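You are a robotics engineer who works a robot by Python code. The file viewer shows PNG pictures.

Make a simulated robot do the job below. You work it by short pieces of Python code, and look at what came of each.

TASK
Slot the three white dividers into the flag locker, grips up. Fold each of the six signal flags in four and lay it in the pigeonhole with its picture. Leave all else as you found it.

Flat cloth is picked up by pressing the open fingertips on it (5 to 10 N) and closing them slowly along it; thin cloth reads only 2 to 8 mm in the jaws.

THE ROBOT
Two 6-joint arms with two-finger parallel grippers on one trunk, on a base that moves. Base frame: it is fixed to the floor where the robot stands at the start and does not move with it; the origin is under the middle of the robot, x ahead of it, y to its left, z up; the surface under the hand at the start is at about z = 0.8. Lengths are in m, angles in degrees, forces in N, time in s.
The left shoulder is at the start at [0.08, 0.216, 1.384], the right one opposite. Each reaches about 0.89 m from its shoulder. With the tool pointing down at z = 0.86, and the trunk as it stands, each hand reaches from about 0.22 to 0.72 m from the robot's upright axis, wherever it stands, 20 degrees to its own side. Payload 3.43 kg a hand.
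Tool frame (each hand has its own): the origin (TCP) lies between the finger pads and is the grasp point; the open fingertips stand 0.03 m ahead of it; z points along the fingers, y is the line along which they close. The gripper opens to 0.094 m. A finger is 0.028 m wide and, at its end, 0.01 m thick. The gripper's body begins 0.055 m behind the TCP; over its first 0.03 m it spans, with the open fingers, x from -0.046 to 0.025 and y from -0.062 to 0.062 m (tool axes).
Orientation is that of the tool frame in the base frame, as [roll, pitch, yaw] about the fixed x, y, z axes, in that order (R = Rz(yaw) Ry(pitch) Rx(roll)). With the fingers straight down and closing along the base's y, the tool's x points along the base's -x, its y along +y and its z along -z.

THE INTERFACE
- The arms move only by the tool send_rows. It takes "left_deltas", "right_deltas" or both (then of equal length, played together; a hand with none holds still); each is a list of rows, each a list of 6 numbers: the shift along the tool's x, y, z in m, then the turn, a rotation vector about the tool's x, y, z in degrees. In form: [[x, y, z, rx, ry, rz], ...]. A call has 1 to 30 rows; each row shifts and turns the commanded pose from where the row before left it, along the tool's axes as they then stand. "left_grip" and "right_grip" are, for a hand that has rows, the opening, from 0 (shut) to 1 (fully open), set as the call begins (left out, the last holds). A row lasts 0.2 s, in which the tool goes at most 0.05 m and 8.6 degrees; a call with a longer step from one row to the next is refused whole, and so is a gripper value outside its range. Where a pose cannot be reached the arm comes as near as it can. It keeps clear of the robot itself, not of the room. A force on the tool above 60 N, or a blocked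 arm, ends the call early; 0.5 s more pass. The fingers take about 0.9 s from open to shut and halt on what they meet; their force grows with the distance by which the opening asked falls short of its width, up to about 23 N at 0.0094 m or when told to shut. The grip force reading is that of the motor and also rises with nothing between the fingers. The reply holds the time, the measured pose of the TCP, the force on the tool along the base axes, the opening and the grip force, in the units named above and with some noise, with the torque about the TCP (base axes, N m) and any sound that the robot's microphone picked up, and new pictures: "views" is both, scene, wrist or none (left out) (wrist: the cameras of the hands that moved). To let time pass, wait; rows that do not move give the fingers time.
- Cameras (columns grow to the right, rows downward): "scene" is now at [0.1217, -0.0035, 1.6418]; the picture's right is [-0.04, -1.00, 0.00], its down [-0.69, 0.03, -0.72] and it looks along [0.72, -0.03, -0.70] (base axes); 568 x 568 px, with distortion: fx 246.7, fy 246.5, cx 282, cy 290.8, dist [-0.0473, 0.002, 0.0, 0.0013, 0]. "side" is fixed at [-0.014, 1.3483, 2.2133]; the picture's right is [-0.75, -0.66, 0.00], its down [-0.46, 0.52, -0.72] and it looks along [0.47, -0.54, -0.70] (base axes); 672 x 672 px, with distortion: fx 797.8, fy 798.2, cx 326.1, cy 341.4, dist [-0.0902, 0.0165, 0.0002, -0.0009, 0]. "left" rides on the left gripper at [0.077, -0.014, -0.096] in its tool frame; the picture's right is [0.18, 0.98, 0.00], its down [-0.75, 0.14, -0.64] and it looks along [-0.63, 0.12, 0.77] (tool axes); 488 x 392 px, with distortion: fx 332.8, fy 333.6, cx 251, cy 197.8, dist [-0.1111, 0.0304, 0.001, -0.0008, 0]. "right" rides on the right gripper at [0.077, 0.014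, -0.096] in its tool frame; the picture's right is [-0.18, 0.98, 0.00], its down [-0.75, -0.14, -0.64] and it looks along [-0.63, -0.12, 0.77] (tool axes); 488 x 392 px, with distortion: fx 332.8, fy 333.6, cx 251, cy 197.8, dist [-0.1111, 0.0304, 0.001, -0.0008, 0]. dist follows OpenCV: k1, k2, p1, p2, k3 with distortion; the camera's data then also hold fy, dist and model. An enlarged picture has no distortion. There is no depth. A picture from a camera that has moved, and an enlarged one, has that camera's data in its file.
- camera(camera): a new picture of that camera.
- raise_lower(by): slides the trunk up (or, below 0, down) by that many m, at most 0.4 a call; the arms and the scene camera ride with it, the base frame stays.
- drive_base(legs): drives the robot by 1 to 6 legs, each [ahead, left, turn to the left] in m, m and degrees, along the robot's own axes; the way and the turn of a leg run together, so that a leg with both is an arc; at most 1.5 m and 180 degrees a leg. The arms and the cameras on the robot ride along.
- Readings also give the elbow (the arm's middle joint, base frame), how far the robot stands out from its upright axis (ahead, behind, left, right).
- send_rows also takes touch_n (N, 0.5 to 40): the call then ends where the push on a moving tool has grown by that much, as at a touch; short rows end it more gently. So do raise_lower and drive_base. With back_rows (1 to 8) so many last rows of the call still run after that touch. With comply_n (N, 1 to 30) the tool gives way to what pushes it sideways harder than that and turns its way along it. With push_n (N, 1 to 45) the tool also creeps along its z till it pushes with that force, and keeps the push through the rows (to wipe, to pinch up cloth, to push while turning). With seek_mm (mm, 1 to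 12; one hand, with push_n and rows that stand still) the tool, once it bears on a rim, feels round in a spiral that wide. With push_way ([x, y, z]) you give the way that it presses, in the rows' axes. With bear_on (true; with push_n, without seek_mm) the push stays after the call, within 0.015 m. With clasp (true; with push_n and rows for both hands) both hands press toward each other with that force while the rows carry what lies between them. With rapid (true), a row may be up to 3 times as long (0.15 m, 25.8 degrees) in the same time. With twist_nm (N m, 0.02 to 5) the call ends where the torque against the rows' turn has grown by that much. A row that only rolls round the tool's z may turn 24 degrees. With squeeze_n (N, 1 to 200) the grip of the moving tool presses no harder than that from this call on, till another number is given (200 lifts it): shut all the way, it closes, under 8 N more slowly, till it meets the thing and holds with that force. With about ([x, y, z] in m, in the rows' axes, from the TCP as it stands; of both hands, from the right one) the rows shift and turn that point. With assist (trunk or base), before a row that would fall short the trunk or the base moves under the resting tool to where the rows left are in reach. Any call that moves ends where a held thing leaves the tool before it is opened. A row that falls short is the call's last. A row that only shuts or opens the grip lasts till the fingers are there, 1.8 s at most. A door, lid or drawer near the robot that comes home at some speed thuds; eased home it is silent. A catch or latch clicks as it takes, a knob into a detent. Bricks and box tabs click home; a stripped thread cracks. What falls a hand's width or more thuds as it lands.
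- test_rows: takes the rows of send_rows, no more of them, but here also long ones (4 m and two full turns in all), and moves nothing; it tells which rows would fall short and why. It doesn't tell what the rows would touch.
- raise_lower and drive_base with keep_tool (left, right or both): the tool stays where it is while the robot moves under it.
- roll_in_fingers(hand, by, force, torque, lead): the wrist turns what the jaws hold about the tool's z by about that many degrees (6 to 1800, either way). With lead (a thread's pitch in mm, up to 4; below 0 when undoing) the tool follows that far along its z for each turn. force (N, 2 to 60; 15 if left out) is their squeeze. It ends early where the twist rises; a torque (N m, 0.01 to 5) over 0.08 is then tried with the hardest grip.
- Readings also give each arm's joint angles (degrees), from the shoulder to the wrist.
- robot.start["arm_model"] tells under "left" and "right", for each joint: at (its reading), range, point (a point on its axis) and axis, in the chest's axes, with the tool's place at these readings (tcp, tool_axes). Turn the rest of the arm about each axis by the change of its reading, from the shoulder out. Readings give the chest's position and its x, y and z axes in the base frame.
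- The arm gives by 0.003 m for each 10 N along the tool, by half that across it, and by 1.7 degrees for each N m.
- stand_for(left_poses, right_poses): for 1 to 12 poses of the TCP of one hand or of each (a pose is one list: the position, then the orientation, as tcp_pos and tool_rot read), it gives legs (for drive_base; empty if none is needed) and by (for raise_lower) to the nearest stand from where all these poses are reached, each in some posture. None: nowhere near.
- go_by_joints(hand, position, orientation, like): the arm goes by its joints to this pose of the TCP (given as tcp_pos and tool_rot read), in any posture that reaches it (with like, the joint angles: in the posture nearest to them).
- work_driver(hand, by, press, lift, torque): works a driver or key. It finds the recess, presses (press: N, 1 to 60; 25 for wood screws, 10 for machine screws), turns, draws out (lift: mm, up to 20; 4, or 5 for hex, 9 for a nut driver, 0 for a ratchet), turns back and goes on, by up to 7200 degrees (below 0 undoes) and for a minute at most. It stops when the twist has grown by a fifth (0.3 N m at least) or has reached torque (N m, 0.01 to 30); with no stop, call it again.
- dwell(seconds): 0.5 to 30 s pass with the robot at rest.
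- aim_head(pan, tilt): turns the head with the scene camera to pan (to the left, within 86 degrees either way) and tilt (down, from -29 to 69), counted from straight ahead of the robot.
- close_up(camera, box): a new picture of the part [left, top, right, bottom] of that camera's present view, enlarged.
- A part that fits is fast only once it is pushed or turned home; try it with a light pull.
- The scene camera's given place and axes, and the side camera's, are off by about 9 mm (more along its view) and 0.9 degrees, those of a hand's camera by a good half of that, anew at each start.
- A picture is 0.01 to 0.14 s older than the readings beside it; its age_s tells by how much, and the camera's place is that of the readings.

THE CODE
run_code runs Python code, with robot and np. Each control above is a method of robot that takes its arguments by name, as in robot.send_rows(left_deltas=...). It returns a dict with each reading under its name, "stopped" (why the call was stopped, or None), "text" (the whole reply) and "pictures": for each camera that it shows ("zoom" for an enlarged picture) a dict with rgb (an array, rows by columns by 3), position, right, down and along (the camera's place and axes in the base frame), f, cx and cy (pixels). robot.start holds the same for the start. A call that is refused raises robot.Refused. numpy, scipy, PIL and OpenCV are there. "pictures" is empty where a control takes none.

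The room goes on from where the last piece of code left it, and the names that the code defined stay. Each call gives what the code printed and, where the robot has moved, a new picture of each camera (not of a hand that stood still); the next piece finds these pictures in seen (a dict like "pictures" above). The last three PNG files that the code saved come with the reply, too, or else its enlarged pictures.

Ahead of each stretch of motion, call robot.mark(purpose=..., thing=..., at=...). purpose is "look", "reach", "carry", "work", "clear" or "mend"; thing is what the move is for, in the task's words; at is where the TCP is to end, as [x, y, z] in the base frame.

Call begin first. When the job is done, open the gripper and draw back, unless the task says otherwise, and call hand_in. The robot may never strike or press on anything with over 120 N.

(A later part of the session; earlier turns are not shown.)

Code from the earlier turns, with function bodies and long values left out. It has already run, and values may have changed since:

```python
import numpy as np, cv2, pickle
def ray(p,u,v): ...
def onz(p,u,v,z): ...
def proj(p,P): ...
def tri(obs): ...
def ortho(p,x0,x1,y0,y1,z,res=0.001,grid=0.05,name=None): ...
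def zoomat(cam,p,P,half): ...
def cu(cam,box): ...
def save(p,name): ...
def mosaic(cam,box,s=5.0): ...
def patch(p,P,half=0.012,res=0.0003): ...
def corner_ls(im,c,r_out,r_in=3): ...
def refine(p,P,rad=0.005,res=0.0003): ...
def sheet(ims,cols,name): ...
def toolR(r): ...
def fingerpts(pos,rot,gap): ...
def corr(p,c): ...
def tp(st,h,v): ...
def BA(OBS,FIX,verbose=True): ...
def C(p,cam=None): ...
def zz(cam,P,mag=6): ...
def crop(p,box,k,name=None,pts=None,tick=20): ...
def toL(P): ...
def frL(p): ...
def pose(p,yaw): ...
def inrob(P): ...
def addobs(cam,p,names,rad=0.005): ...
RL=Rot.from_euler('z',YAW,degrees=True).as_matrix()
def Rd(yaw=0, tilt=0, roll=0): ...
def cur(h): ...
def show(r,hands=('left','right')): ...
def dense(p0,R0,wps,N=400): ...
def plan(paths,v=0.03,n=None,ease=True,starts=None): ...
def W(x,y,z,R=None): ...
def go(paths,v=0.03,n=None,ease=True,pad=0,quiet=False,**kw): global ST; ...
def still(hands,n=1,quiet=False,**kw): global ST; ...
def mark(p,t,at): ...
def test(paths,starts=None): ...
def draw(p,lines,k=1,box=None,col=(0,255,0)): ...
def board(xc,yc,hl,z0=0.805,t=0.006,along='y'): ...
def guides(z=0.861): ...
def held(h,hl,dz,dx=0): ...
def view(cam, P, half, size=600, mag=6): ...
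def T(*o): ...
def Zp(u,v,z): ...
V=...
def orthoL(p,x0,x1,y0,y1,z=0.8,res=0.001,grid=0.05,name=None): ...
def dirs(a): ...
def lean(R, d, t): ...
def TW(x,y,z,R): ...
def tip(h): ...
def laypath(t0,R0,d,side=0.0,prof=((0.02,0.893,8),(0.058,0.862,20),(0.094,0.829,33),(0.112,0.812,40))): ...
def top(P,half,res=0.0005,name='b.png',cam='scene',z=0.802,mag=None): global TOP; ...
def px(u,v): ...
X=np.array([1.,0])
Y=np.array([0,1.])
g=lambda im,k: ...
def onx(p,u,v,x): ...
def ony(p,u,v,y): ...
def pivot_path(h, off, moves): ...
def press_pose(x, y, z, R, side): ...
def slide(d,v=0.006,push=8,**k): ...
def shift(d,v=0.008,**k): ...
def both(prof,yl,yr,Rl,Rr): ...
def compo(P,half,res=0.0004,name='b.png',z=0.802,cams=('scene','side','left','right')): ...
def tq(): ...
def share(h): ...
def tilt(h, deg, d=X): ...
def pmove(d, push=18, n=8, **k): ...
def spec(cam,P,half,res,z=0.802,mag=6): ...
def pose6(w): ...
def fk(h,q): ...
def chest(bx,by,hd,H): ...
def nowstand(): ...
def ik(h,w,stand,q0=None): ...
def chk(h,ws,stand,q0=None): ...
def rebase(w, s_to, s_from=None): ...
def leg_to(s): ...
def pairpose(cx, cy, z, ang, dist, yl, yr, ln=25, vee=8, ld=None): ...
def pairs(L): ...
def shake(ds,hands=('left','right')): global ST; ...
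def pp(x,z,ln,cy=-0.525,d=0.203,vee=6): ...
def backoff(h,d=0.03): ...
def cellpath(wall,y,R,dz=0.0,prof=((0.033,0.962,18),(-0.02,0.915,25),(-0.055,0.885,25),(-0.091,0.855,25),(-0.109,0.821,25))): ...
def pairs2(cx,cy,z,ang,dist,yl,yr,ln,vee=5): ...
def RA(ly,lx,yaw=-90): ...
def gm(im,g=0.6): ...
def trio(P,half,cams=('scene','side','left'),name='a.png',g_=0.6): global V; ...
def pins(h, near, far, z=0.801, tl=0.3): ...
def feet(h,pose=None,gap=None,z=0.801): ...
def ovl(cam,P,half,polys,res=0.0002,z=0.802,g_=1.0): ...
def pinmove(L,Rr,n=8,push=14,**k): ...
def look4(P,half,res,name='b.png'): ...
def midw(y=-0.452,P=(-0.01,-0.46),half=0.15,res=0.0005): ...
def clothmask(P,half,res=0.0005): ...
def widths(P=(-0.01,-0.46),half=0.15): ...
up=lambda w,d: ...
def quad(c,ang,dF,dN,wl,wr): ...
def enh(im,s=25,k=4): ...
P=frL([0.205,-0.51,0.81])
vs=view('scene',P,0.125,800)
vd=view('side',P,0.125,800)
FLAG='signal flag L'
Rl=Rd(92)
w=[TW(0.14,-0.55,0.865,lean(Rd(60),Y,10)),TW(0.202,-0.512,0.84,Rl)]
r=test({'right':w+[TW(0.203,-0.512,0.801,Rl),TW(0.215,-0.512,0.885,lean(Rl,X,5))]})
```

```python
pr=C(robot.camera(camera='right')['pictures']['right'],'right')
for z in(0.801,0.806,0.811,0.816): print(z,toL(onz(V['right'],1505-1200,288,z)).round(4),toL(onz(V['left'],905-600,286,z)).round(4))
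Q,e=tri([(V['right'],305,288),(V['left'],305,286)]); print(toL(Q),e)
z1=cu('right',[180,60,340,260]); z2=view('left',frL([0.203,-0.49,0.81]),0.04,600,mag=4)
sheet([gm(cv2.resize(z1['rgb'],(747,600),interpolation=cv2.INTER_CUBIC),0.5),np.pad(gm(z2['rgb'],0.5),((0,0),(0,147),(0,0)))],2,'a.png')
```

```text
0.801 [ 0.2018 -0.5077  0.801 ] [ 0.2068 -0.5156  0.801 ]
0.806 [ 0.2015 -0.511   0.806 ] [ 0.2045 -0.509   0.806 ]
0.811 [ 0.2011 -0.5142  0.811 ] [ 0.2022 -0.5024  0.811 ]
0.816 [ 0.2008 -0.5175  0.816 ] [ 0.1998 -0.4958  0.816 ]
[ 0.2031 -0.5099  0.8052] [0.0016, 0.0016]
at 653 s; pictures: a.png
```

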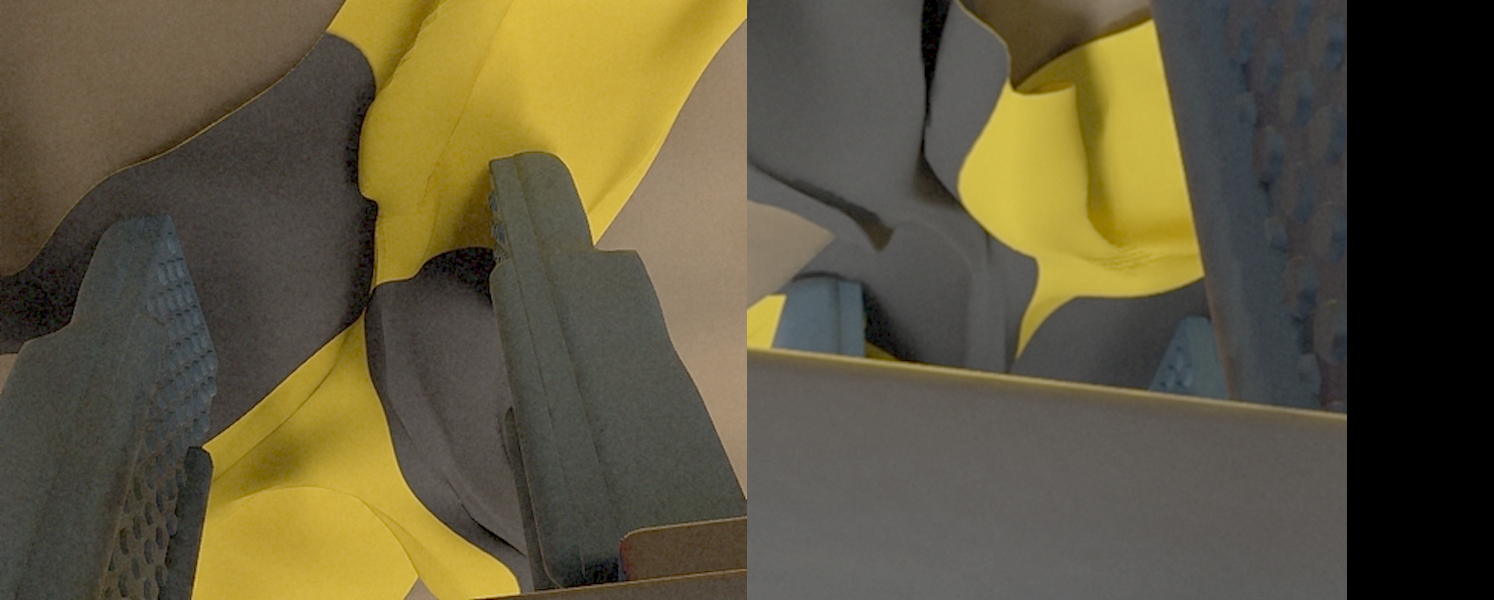

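```python
still(('right',),7,push_n=7,right_grip=0,squeeze_n=7.5)
t0=np.array([0.222,-0.514,0.882]); Rq=lean(Rl,X,8)
w0=[TW(0.207,-0.514,0.84,lean(Rl,X,3)),TW(*t0,Rq)]
r=test({'right':w0})
mark('work',FLAG,toL(w0[-1][0]))
go({'right':w0},v=0.016,squeeze_n=20)
trio([0.215,-0.51,0.85],0.11,cams=('scene','side','left','right'))
```

```text
t=657.2 stop=None H=1.410 base=[0.3794, 0.1729, -7.1]
 right L=[ 0.2036 -0.5141  0.8309] rot=[-179.7, 0.2, -91.3] F=[-0.1, -1.0, 6.7] gap=0.0022 gf=7.4 J=[-23.0, 38.7, 0.0, 37.0, 0.1, -75.4, -72.8]
left_mean force: [-1.31, 0.59, -1.86]
right_mean force: [-0.2, -1.32, 6.87]
right joints allow a turn about the tool's z of: [240.0, -100.0]
every row is in reach
t=659.2 stop=None H=1.410 base=[0.3794, 0.1729, -7.1]
 right L=[ 0.2171 -0.5137  0.9081] rot=[-172.3, -0.7, -91.3] F=[1.1, -0.1, -0.2] gap=0.0020 gf=23.3 J=[-23.8, 31.8, 0.0, 63.1, -3.0, -87.7, -72.2]
right joints allow a turn about the tool's z of: [240.0, -100.0]
at 660 s; pictures: scene, right, side, a.png
```

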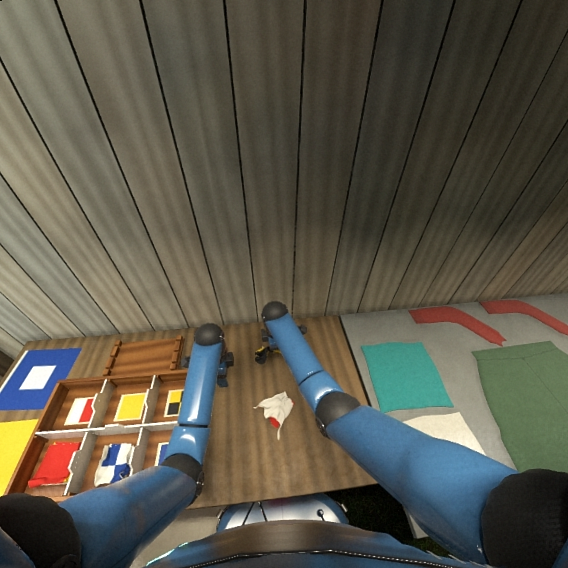

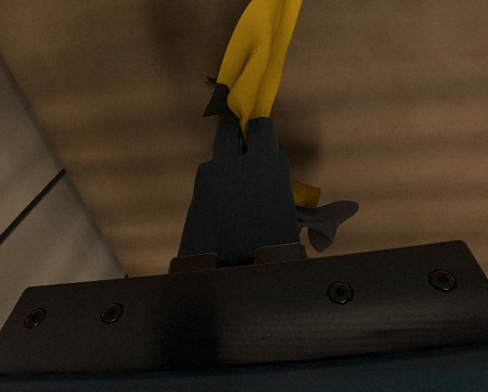

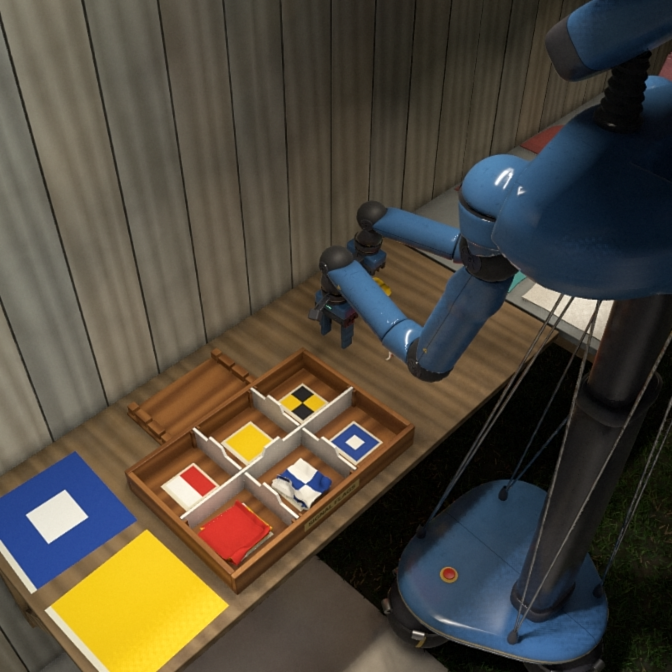

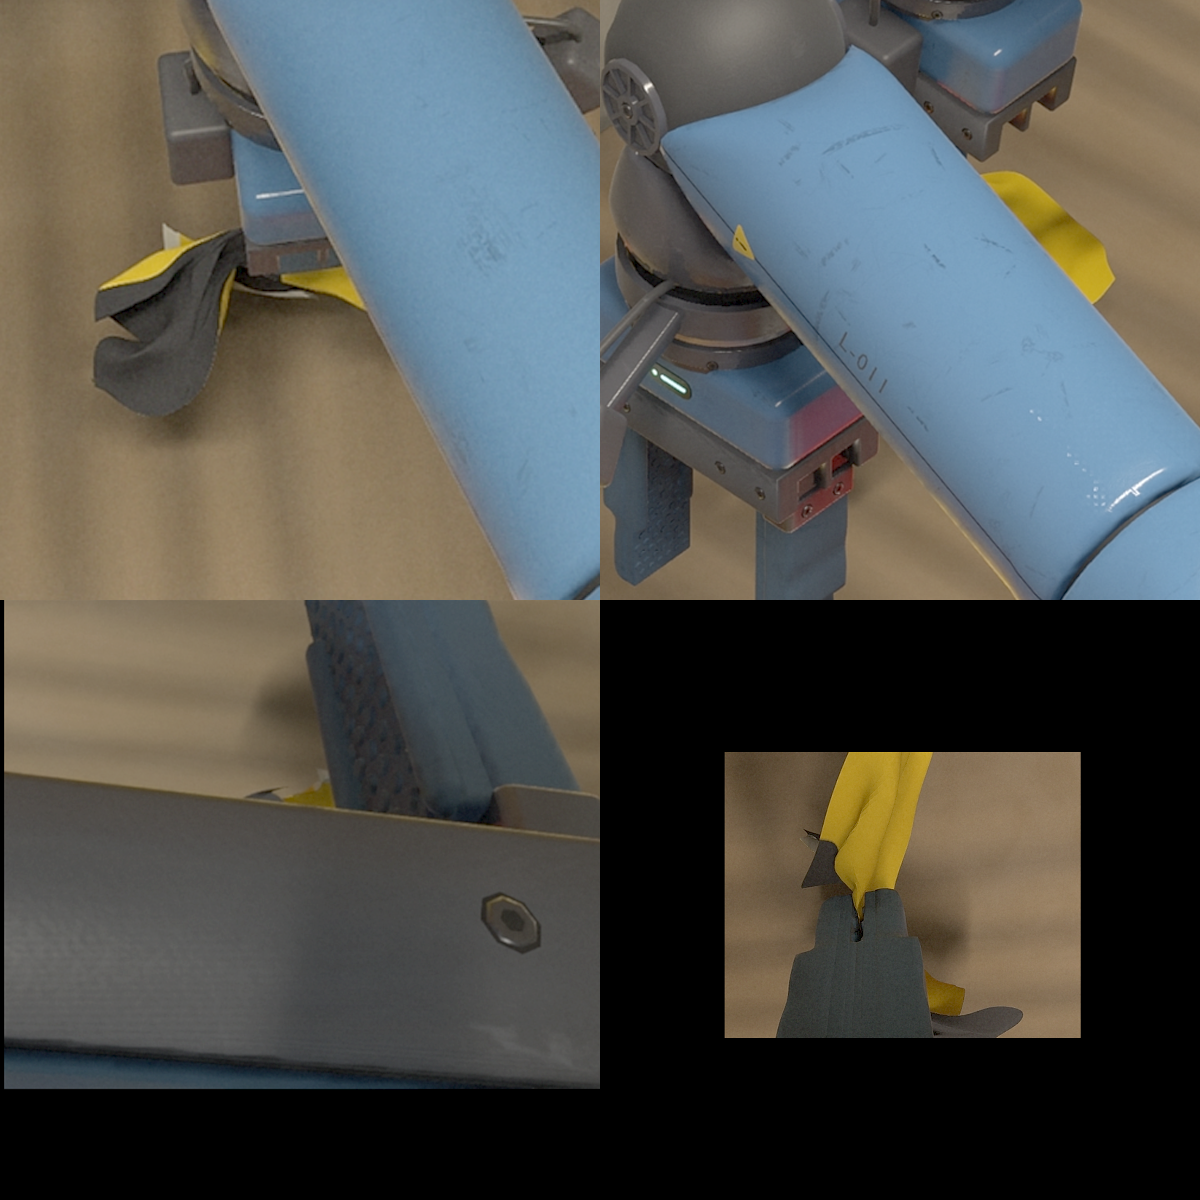

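```python
lp=laypath(tip('right'),Rl,(-1,0),prof=((0.008,0.856,14),(0.036,0.829,27),(0.066,0.811,40)))
b=(lp[-1][0]-0.034*lp[-1][1][:,2],lp[-1][1]); aw=TW(0.09,-0.66,0.89,lean(Rd(85),X,20))
r=test({'right':lp+[b,aw]})
if r['text'].startswith('every'):
    mark('work',FLAG,toL(lp[-1][0]))
    go({'right':lp},v=0.016)
    mark('clear',FLAG,toL(aw[0]))
    still(('right',),2,right_grip=0.15,quiet=True)
    b=backoff('right',0.034)
    go({'right':[b,(b[0]+RL@np.array([-0.01,-0.04,0.03]),None),aw]},v=0.025)
    sheet([gm(ovl(c,(0.18,-0.52),0.12,[],0.0004)) for c in('scene','side','left','right')],2,'b.png')
```

```text
every row is in reach
t=666.9 stop=None H=1.410 base=[0.3794, 0.1729, -7.1]
 right L=[ 0.1366 -0.5139  0.8338] rot=[-140.0, -1.3, -91.4] F=[2.4, 1.5, -0.5] gap=0.0020 gf=22.7 J=[-33.1, 3.4, 0.0, 82.6, -23.3, -52.0, -54.3]
right joints allow a turn about the tool's z of: [220.0, -110.0]
t=670.3 stop=None H=1.410 base=[0.3794, 0.1729, -7.1]
 right L=[ 0.0789 -0.6606  0.9172] rot=[-160.2, 1.7, -97.6] F=[1.6, 0.6, 0.0] gap=0.0140 gf=0.0 J=[-10.0, -2.9, 0.0, 111.1, -1.9, -88.4, -79.5]
right joints allow a turn about the tool's z of: [250.0, -90.0]
at 670 s; pictures: scene, right, side, b.png
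```

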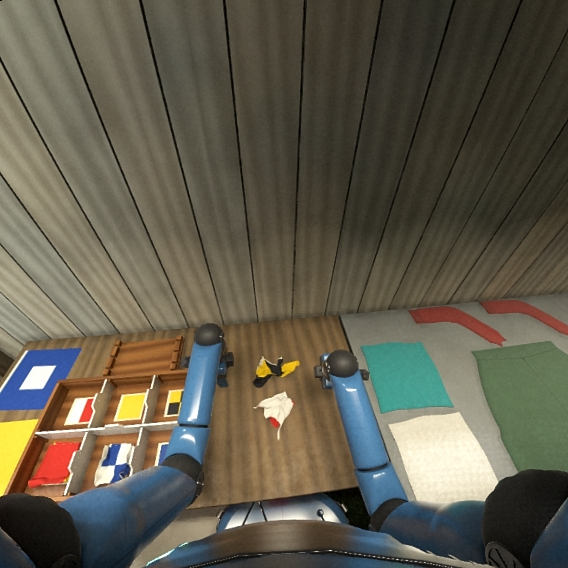

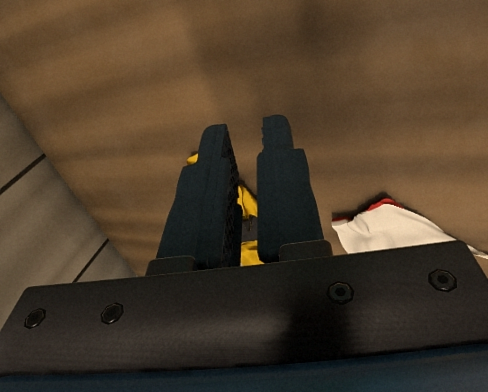

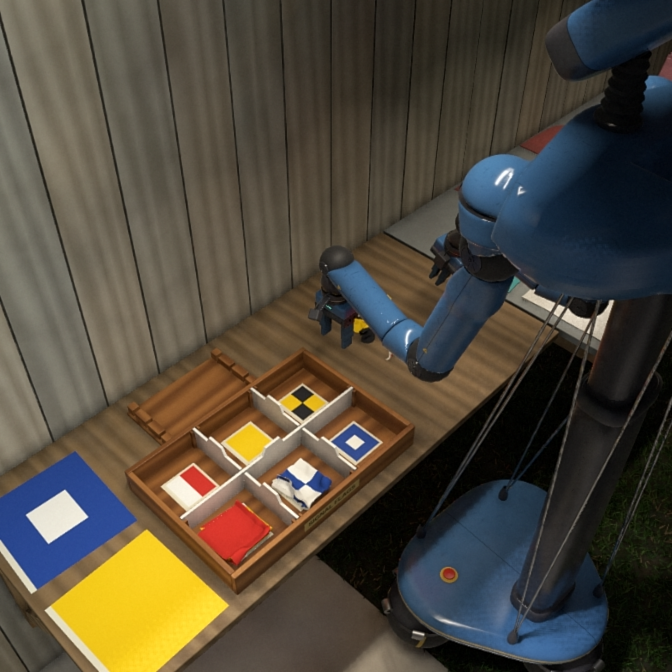

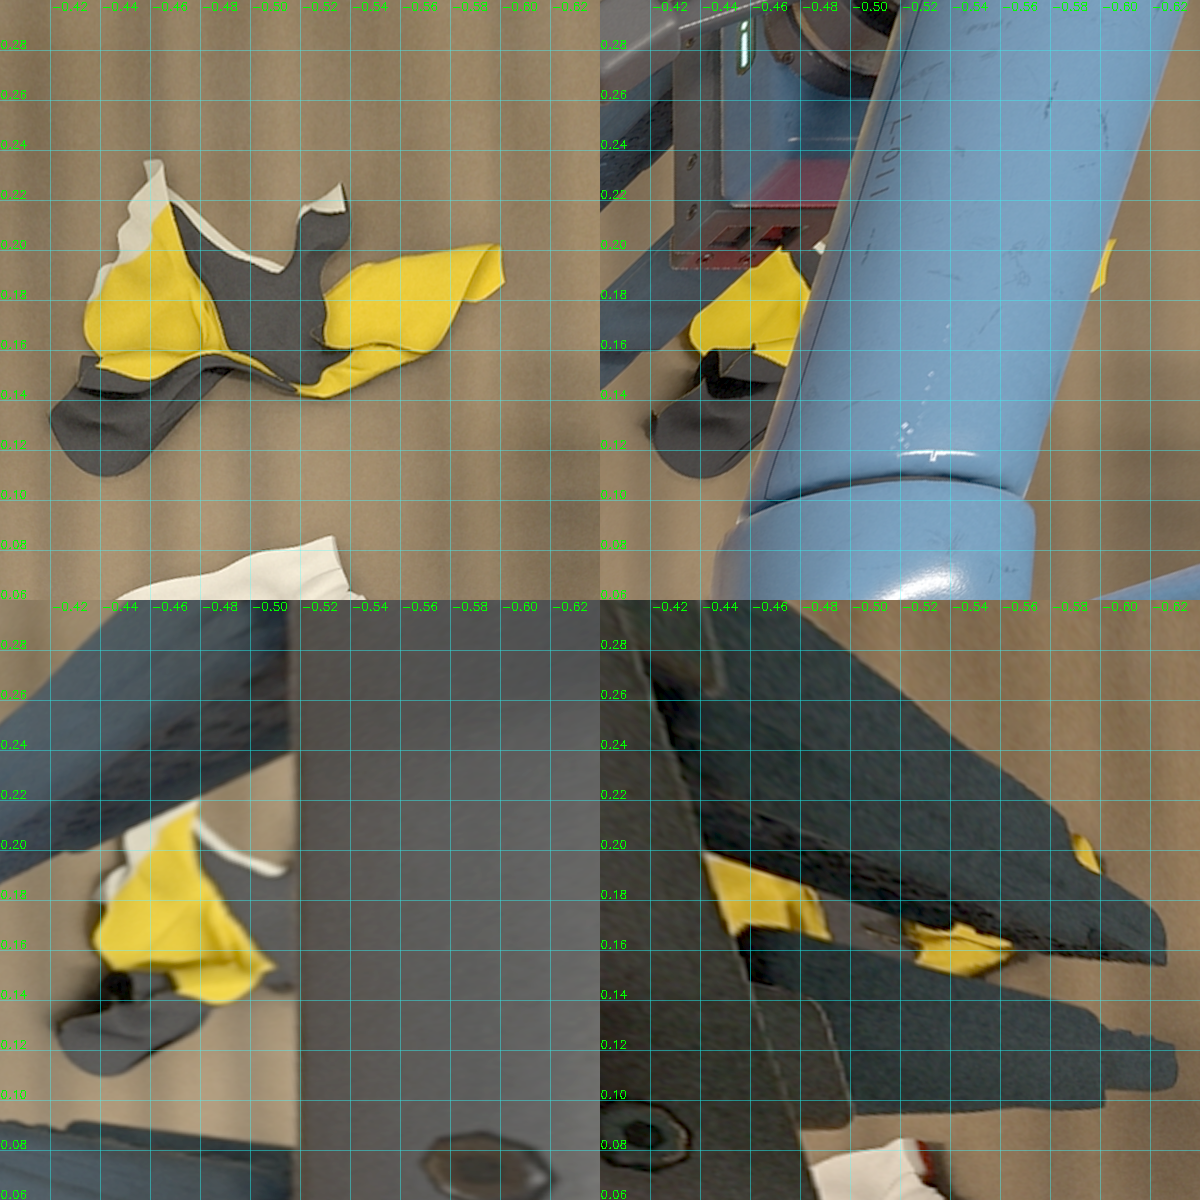

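```python
R2=Rd(-158)
w=[TW(0.16,-0.42,0.875,Rd(-125)),TW(0.174,-0.503,0.845,R2)]
cp=[TW(0.17,-0.45,0.90,lean(Rd(-145),X,6)),TW(0.14,-0.30,0.945,lean(Rd(-105),X,14)),TW(0.128,-0.19,0.935,lean(Rd(-90),X,15)),TW(0.128,-0.187,0.885,lean(Rd(-90),X,15)),TW(0.105,-0.187,0.85,lean(Rd(-90),X,22)),TW(0.06,-0.187,0.822,lean(Rd(-90),X,27))]
r=test({'left':w+[TW(0.174,-0.503,0.801,R2)]+cp})
if r['text'].startswith('every'):
    mark('reach',FLAG,toL(w[-1][0]))
    go({'left':w},v=0.03,left_grip=0.78)
    sheet([gm(ovl(c,(0.18,-0.52),0.12,feet('left'),0.0004)) for c in('scene','side','left','right')],2,'b.png')
```

```text
every row is in reach
t=673.6 stop=None H=1.410 base=[0.3794, 0.1729, -7.1]
 left L=[ 0.1738 -0.5035  0.8747] rot=[-179.8, 0.1, 19.0] F=[1.2, 1.2, -2.0] gap=0.0736 gf=0.2 J=[-23.2, 28.3, 0.0, 63.3, 0.0, -91.8, -130.7]
left joints allow a turn about the tool's z of: [40.0, -300.0]
at 674 s; pictures: scene, left, side, b.png
```

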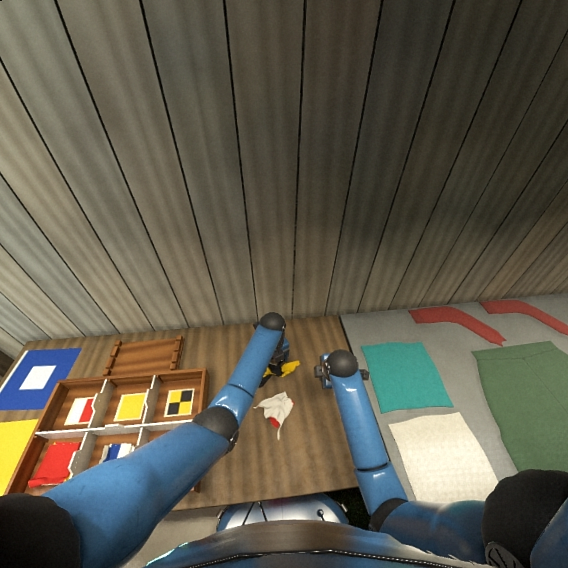

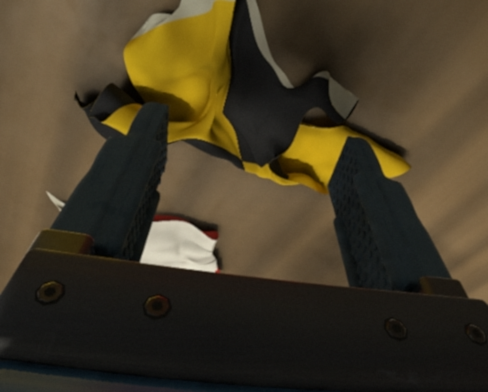

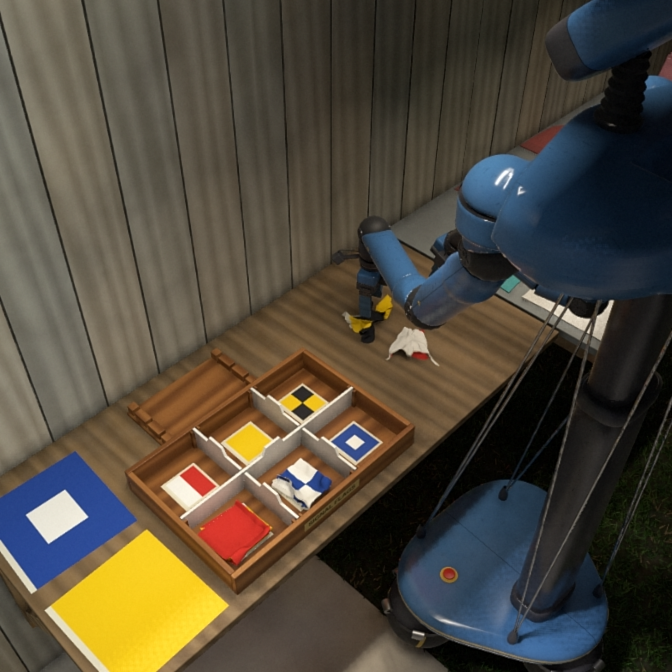

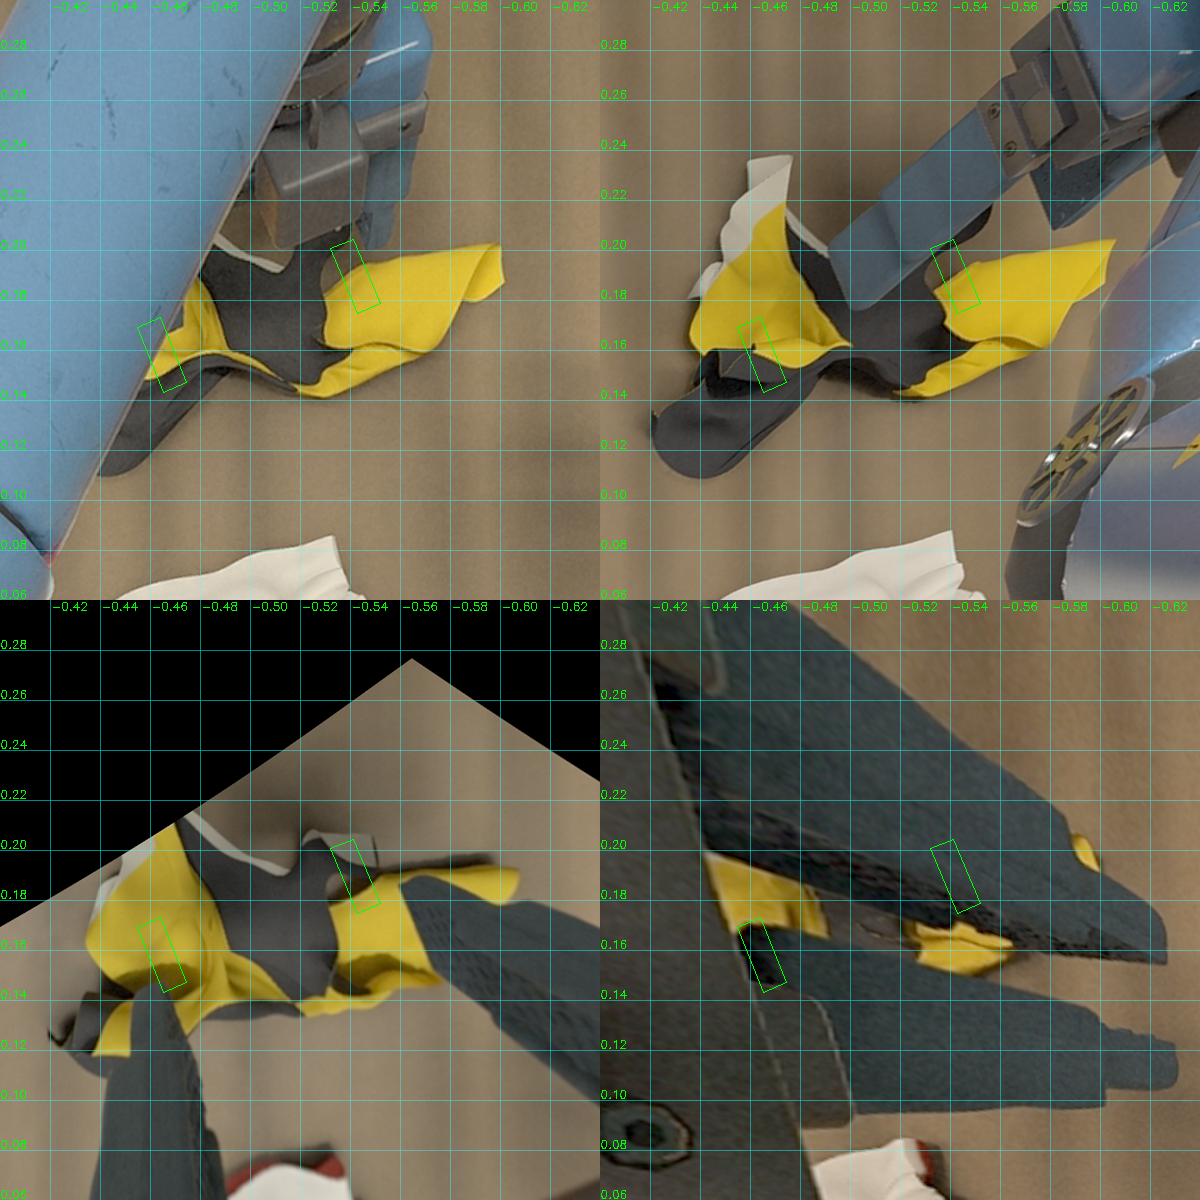

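```python
mark('reach',FLAG,[0.171,-0.505,0.831])
go({'left':[TW(0.171,-0.505,0.805,R2)]},v=0.012,quiet=True)
still(('left',),4,push_n=8,quiet=True); share('left')
mark('work',FLAG,[0.171,-0.505,0.831])
still(('left',),3,push_n=8,left_grip=0.55,squeeze_n=7.5)
trio([0.171,-0.505,0.81],0.08,cams=('scene','side','left'))
```

```text
left F [-0.2  1.6  8.3] M [ 0.13  0.1  -0.1 ] centre of load x -0.0113 y 0.0099  half span 0.0415
t=679.0 stop=None H=1.410 base=[0.3794, 0.1729, -7.1]
 left L=[ 0.1707 -0.504   0.8316] rot=[-179.7, 0.3, 18.4] F=[-0.7, 2.8, 8.6] gap=0.0522 gf=1.0 J=[-23.3, 29.6, 0.0, 53.1, 0.0, -83.2, -131.1]
left_mean force: [-0.42, 3.68, 8.01]
right_mean force: [1.45, 0.7, -0.26]
left joints allow a turn about the tool's z of: [40.0, -300.0]
at 679 s; pictures: scene, left, side, a.png
```

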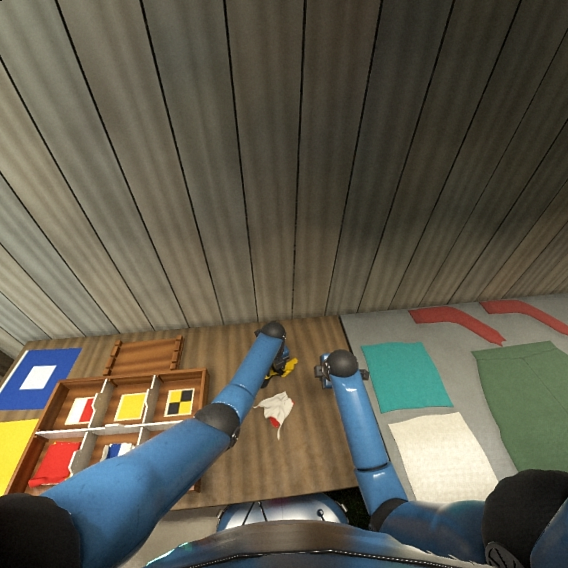

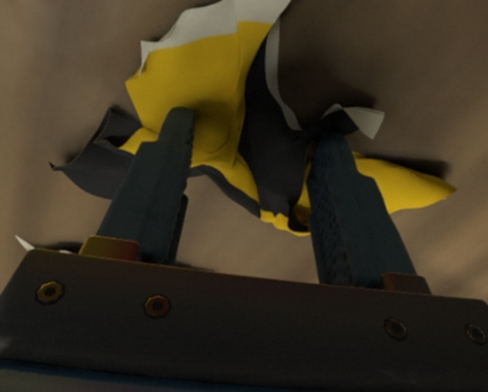

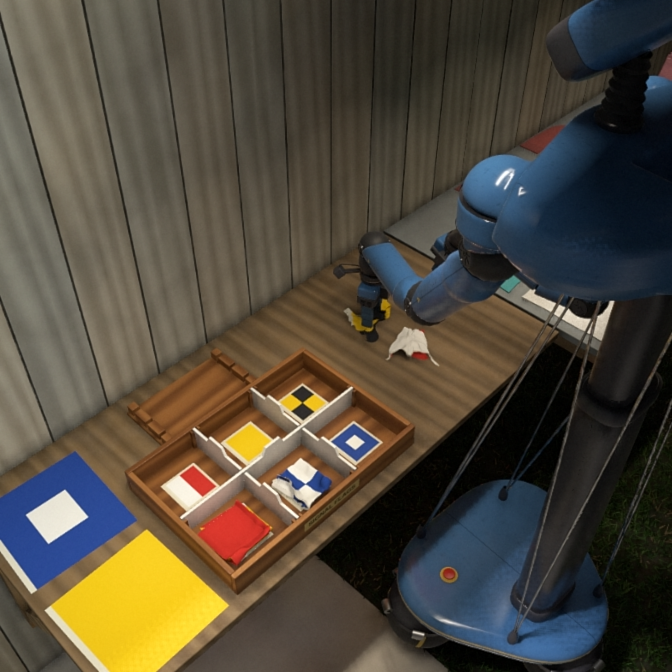

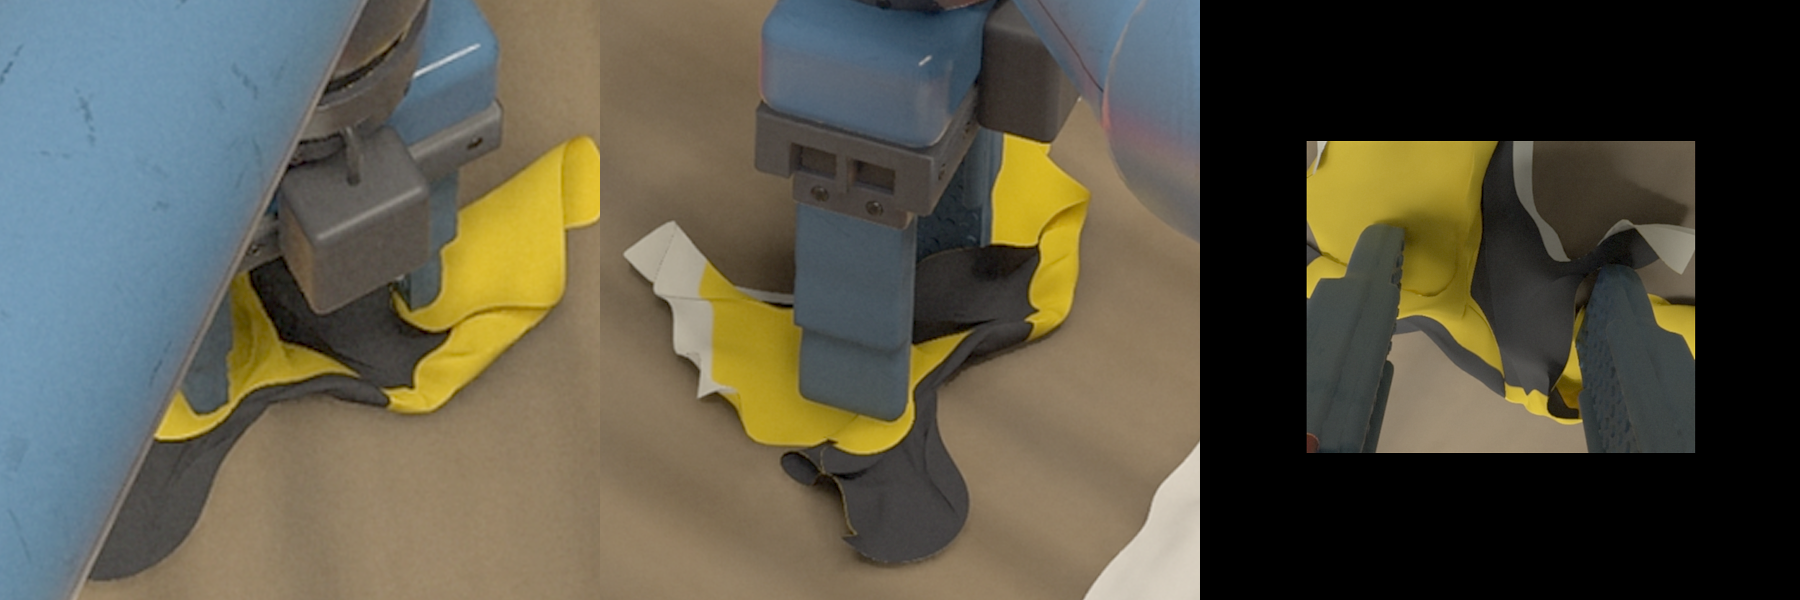

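```python
still(('left',),8,push_n=8,left_grip=0,squeeze_n=7.5)
mark('carry',FLAG,toL(cp[1][0]))
go({'left':[TW(0.171,-0.503,0.845,R2),cp[0]]},v=0.018,squeeze_n=20)
trio([0.17,-0.45,0.87],0.10,cams=('scene','side','left'))
```

```text
t=684.9 stop=None H=1.410 base=[0.3794, 0.1729, -7.1]
 left L=[ 0.1713 -0.5049  0.8318] rot=[-180.0, -0.1, 18.6] F=[0.2, 3.4, 7.9] gap=0.0034 gf=7.4 J=[-23.4, 29.5, 0.0, 53.4, -0.1, -82.8, -130.8]
left_mean force: [-0.03, 3.24, 7.85]
right_mean force: [1.86, 0.98, 0.36]
left joints allow a turn about the tool's z of: [40.0, -300.0]
t=686.9 stop=None H=1.410 base=[0.3794, 0.1729, -7.1]
 left L=[ 0.1663 -0.4491  0.9253] rot=[176.4, -4.7, 32.1] F=[-0.3, 1.2, -1.4] gap=0.0028 gf=23.8 J=[-18.8, 19.7, 0.0, 85.7, -2.1, -99.8, -122.6]
left joints allow a turn about the tool's z of: [50.0, -290.0]
at 688 s; pictures: scene, left, side, a.png
```

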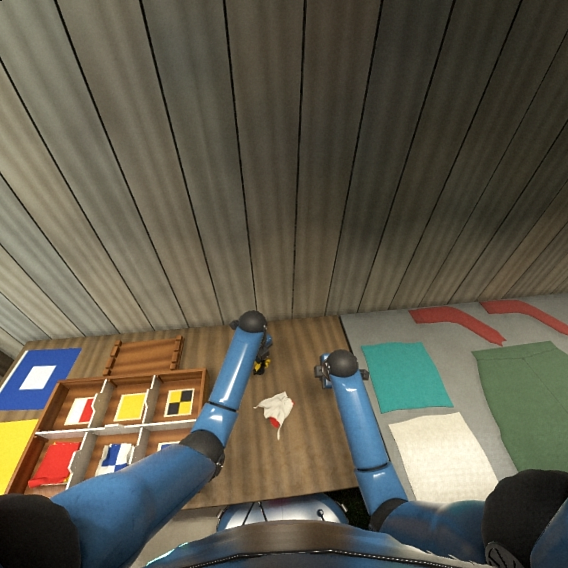

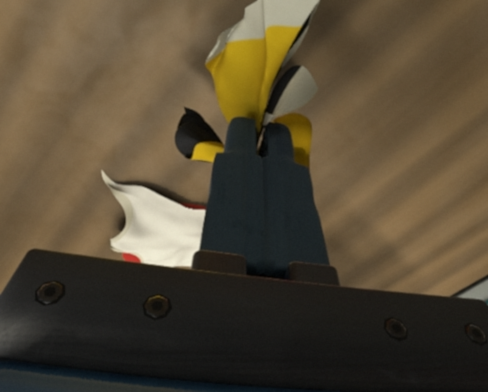

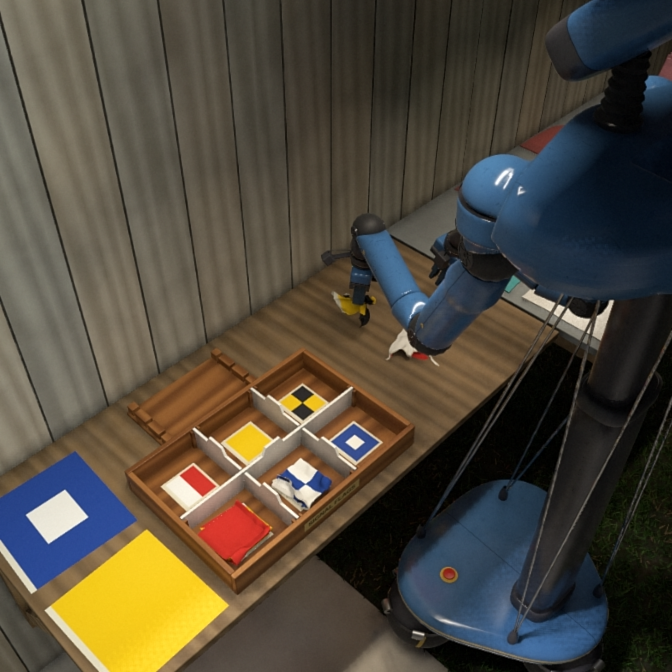

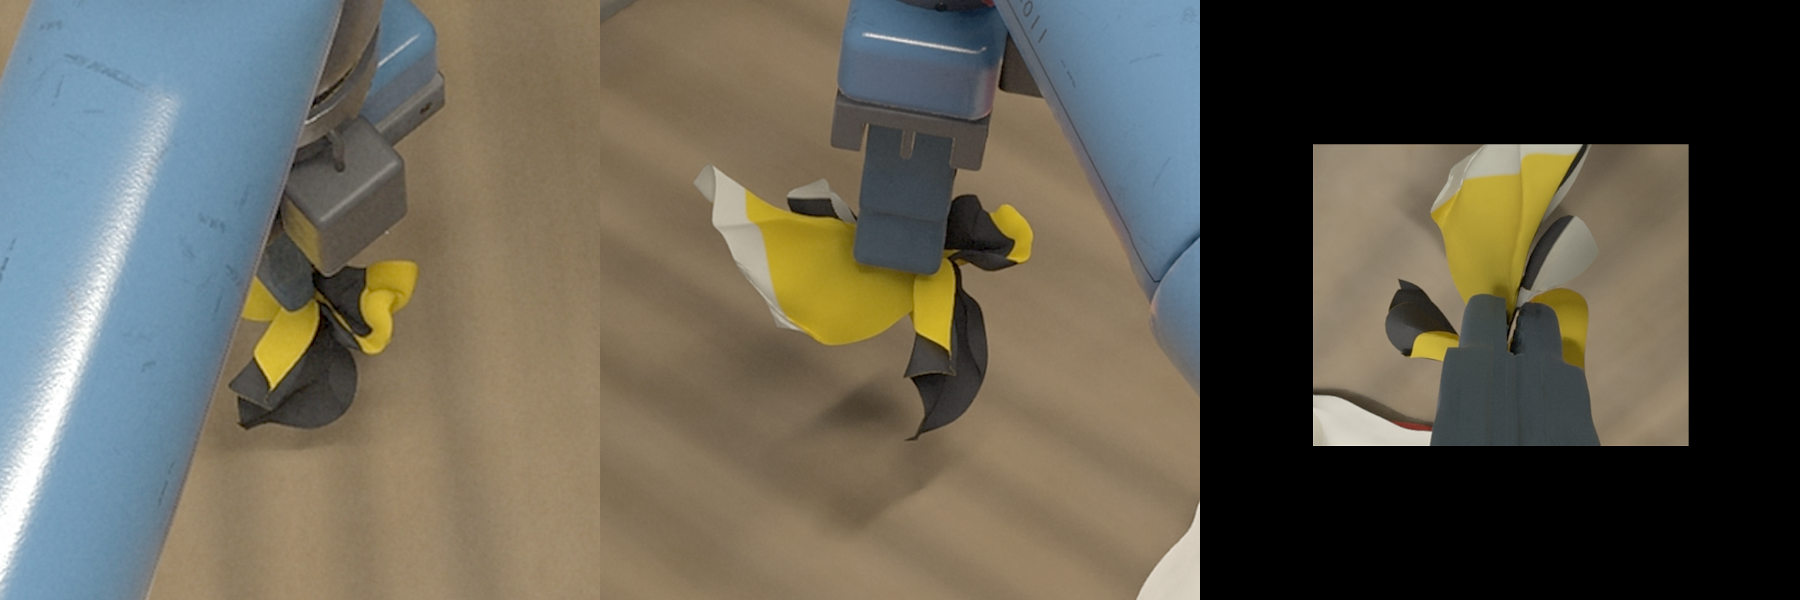

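```python
Rc=Rd(-90)
cp2=[TW(0.145,-0.33,0.95,lean(Rd(-112),X,13)),TW(0.126,-0.20,0.945,lean(Rc,X,15)),TW(0.124,-0.186,0.895,lean(Rc,X,15))]
lay=[TW(0.118,-0.186,0.868,lean(Rc,X,17)),TW(0.092,-0.186,0.84,lean(Rc,X,23)),TW(0.058,-0.186,0.822,lean(Rc,X,27))]
r=test({'left':cp2+lay})
if r['text'].startswith('every'):
    mark('carry',FLAG,toL(lay[-1][0]))
    go({'left':cp2},v=0.028)
    trio([0.10,-0.17,0.85],0.11,cams=('scene','side','left'))
```

```text
every row is in reach
t=694.6 stop=None H=1.410 base=[0.3794, 0.1729, -7.1]
 left L=[ 0.1161 -0.1866  0.9232] rot=[164.7, -0.2, 87.0] F=[1.0, 0.7, -1.8] gap=0.0028 gf=23.1 J=[16.5, 2.0, 0.0, 107.7, 3.1, -94.7, -101.8]
left joints allow a turn about the tool's z of: [70.0, -270.0]
at 695 s; pictures: scene, left, side, a.png
```

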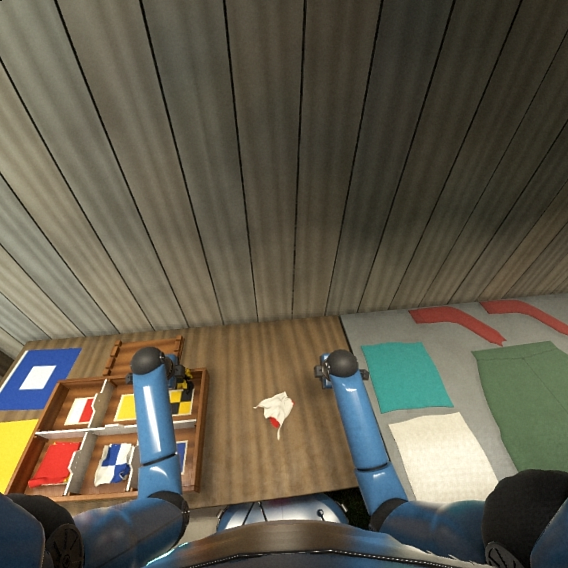

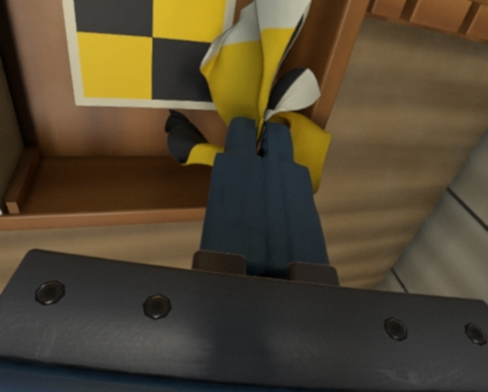

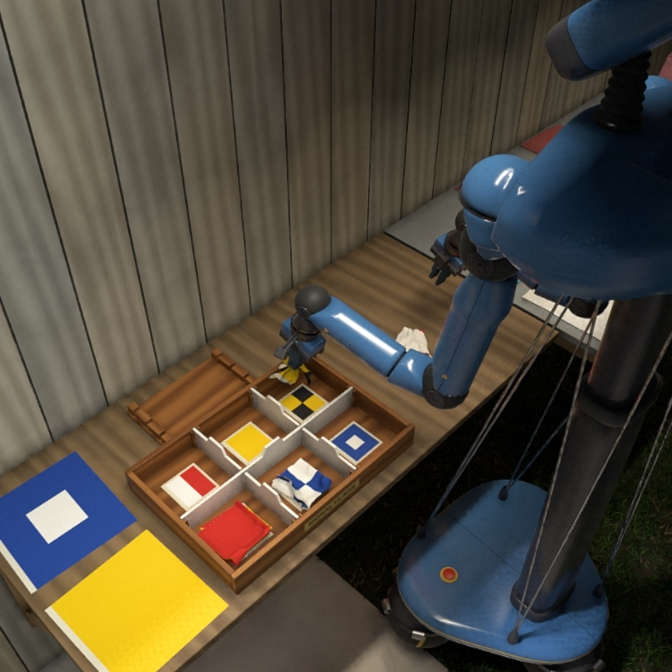

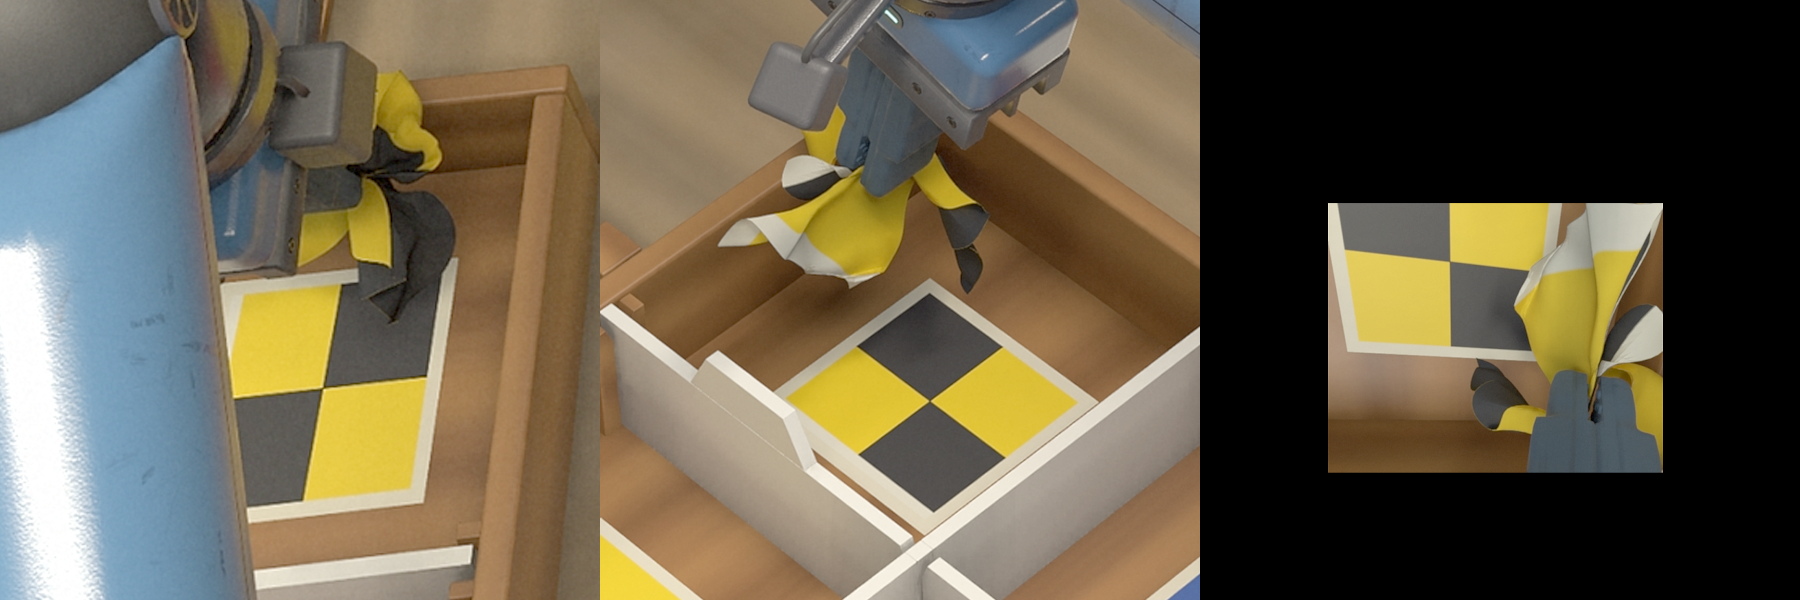

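```python
lay=[TW(0.116,-0.184,0.868,lean(Rc,X,17)),TW(0.088,-0.184,0.843,lean(Rc,X,23)),TW(0.052,-0.184,0.822,lean(Rc,X,27))]
go({'left':lay},v=0.014)
mark('clear',FLAG,[0.03,-0.20,0.93])
still(('left',),2,left_grip=0.15,quiet=True)
b=backoff('left',0.032)
aw=TW(0.05,-0.25,0.905,lean(Rd(-85),X,18))
r=test({'left':[b,(b[0]+[0,0,0.035],None),aw]})
go({'left':[b,(b[0]+[0,0,0.035],None),aw]},v=0.022)
trio([0.085,-0.1675,0.815],0.10,cams=('scene','side','left'))
```

```text
t=698.1 stop=None H=1.410 base=[0.3794, 0.1729, -7.1]
 left L=[ 0.038  -0.1837  0.8488] rot=[153.4, 0.3, 86.9] F=[0.9, 2.8, -1.6] gap=0.0028 gf=23.1 J=[23.2, -16.6, 0.0, 109.7, 9.4, -68.2, -110.7]
left joints allow a turn about the tool's z of: [60.0, -280.0]
every row is in reach
t=701.3 stop=None H=1.410 base=[0.3794, 0.1729, -7.1]
 left L=[ 0.0404 -0.2506  0.9338] rot=[162.2, 1.4, 91.7] F=[0.3, -0.3, -2.9] gap=0.0138 gf=0.1 J=[7.0, -12.3, 0.0, 123.6, 0.8, -93.5, -87.8]
left joints allow a turn about the tool's z of: [80.0, -260.0]
at 702 s; pictures: scene, left, side, a.png
```

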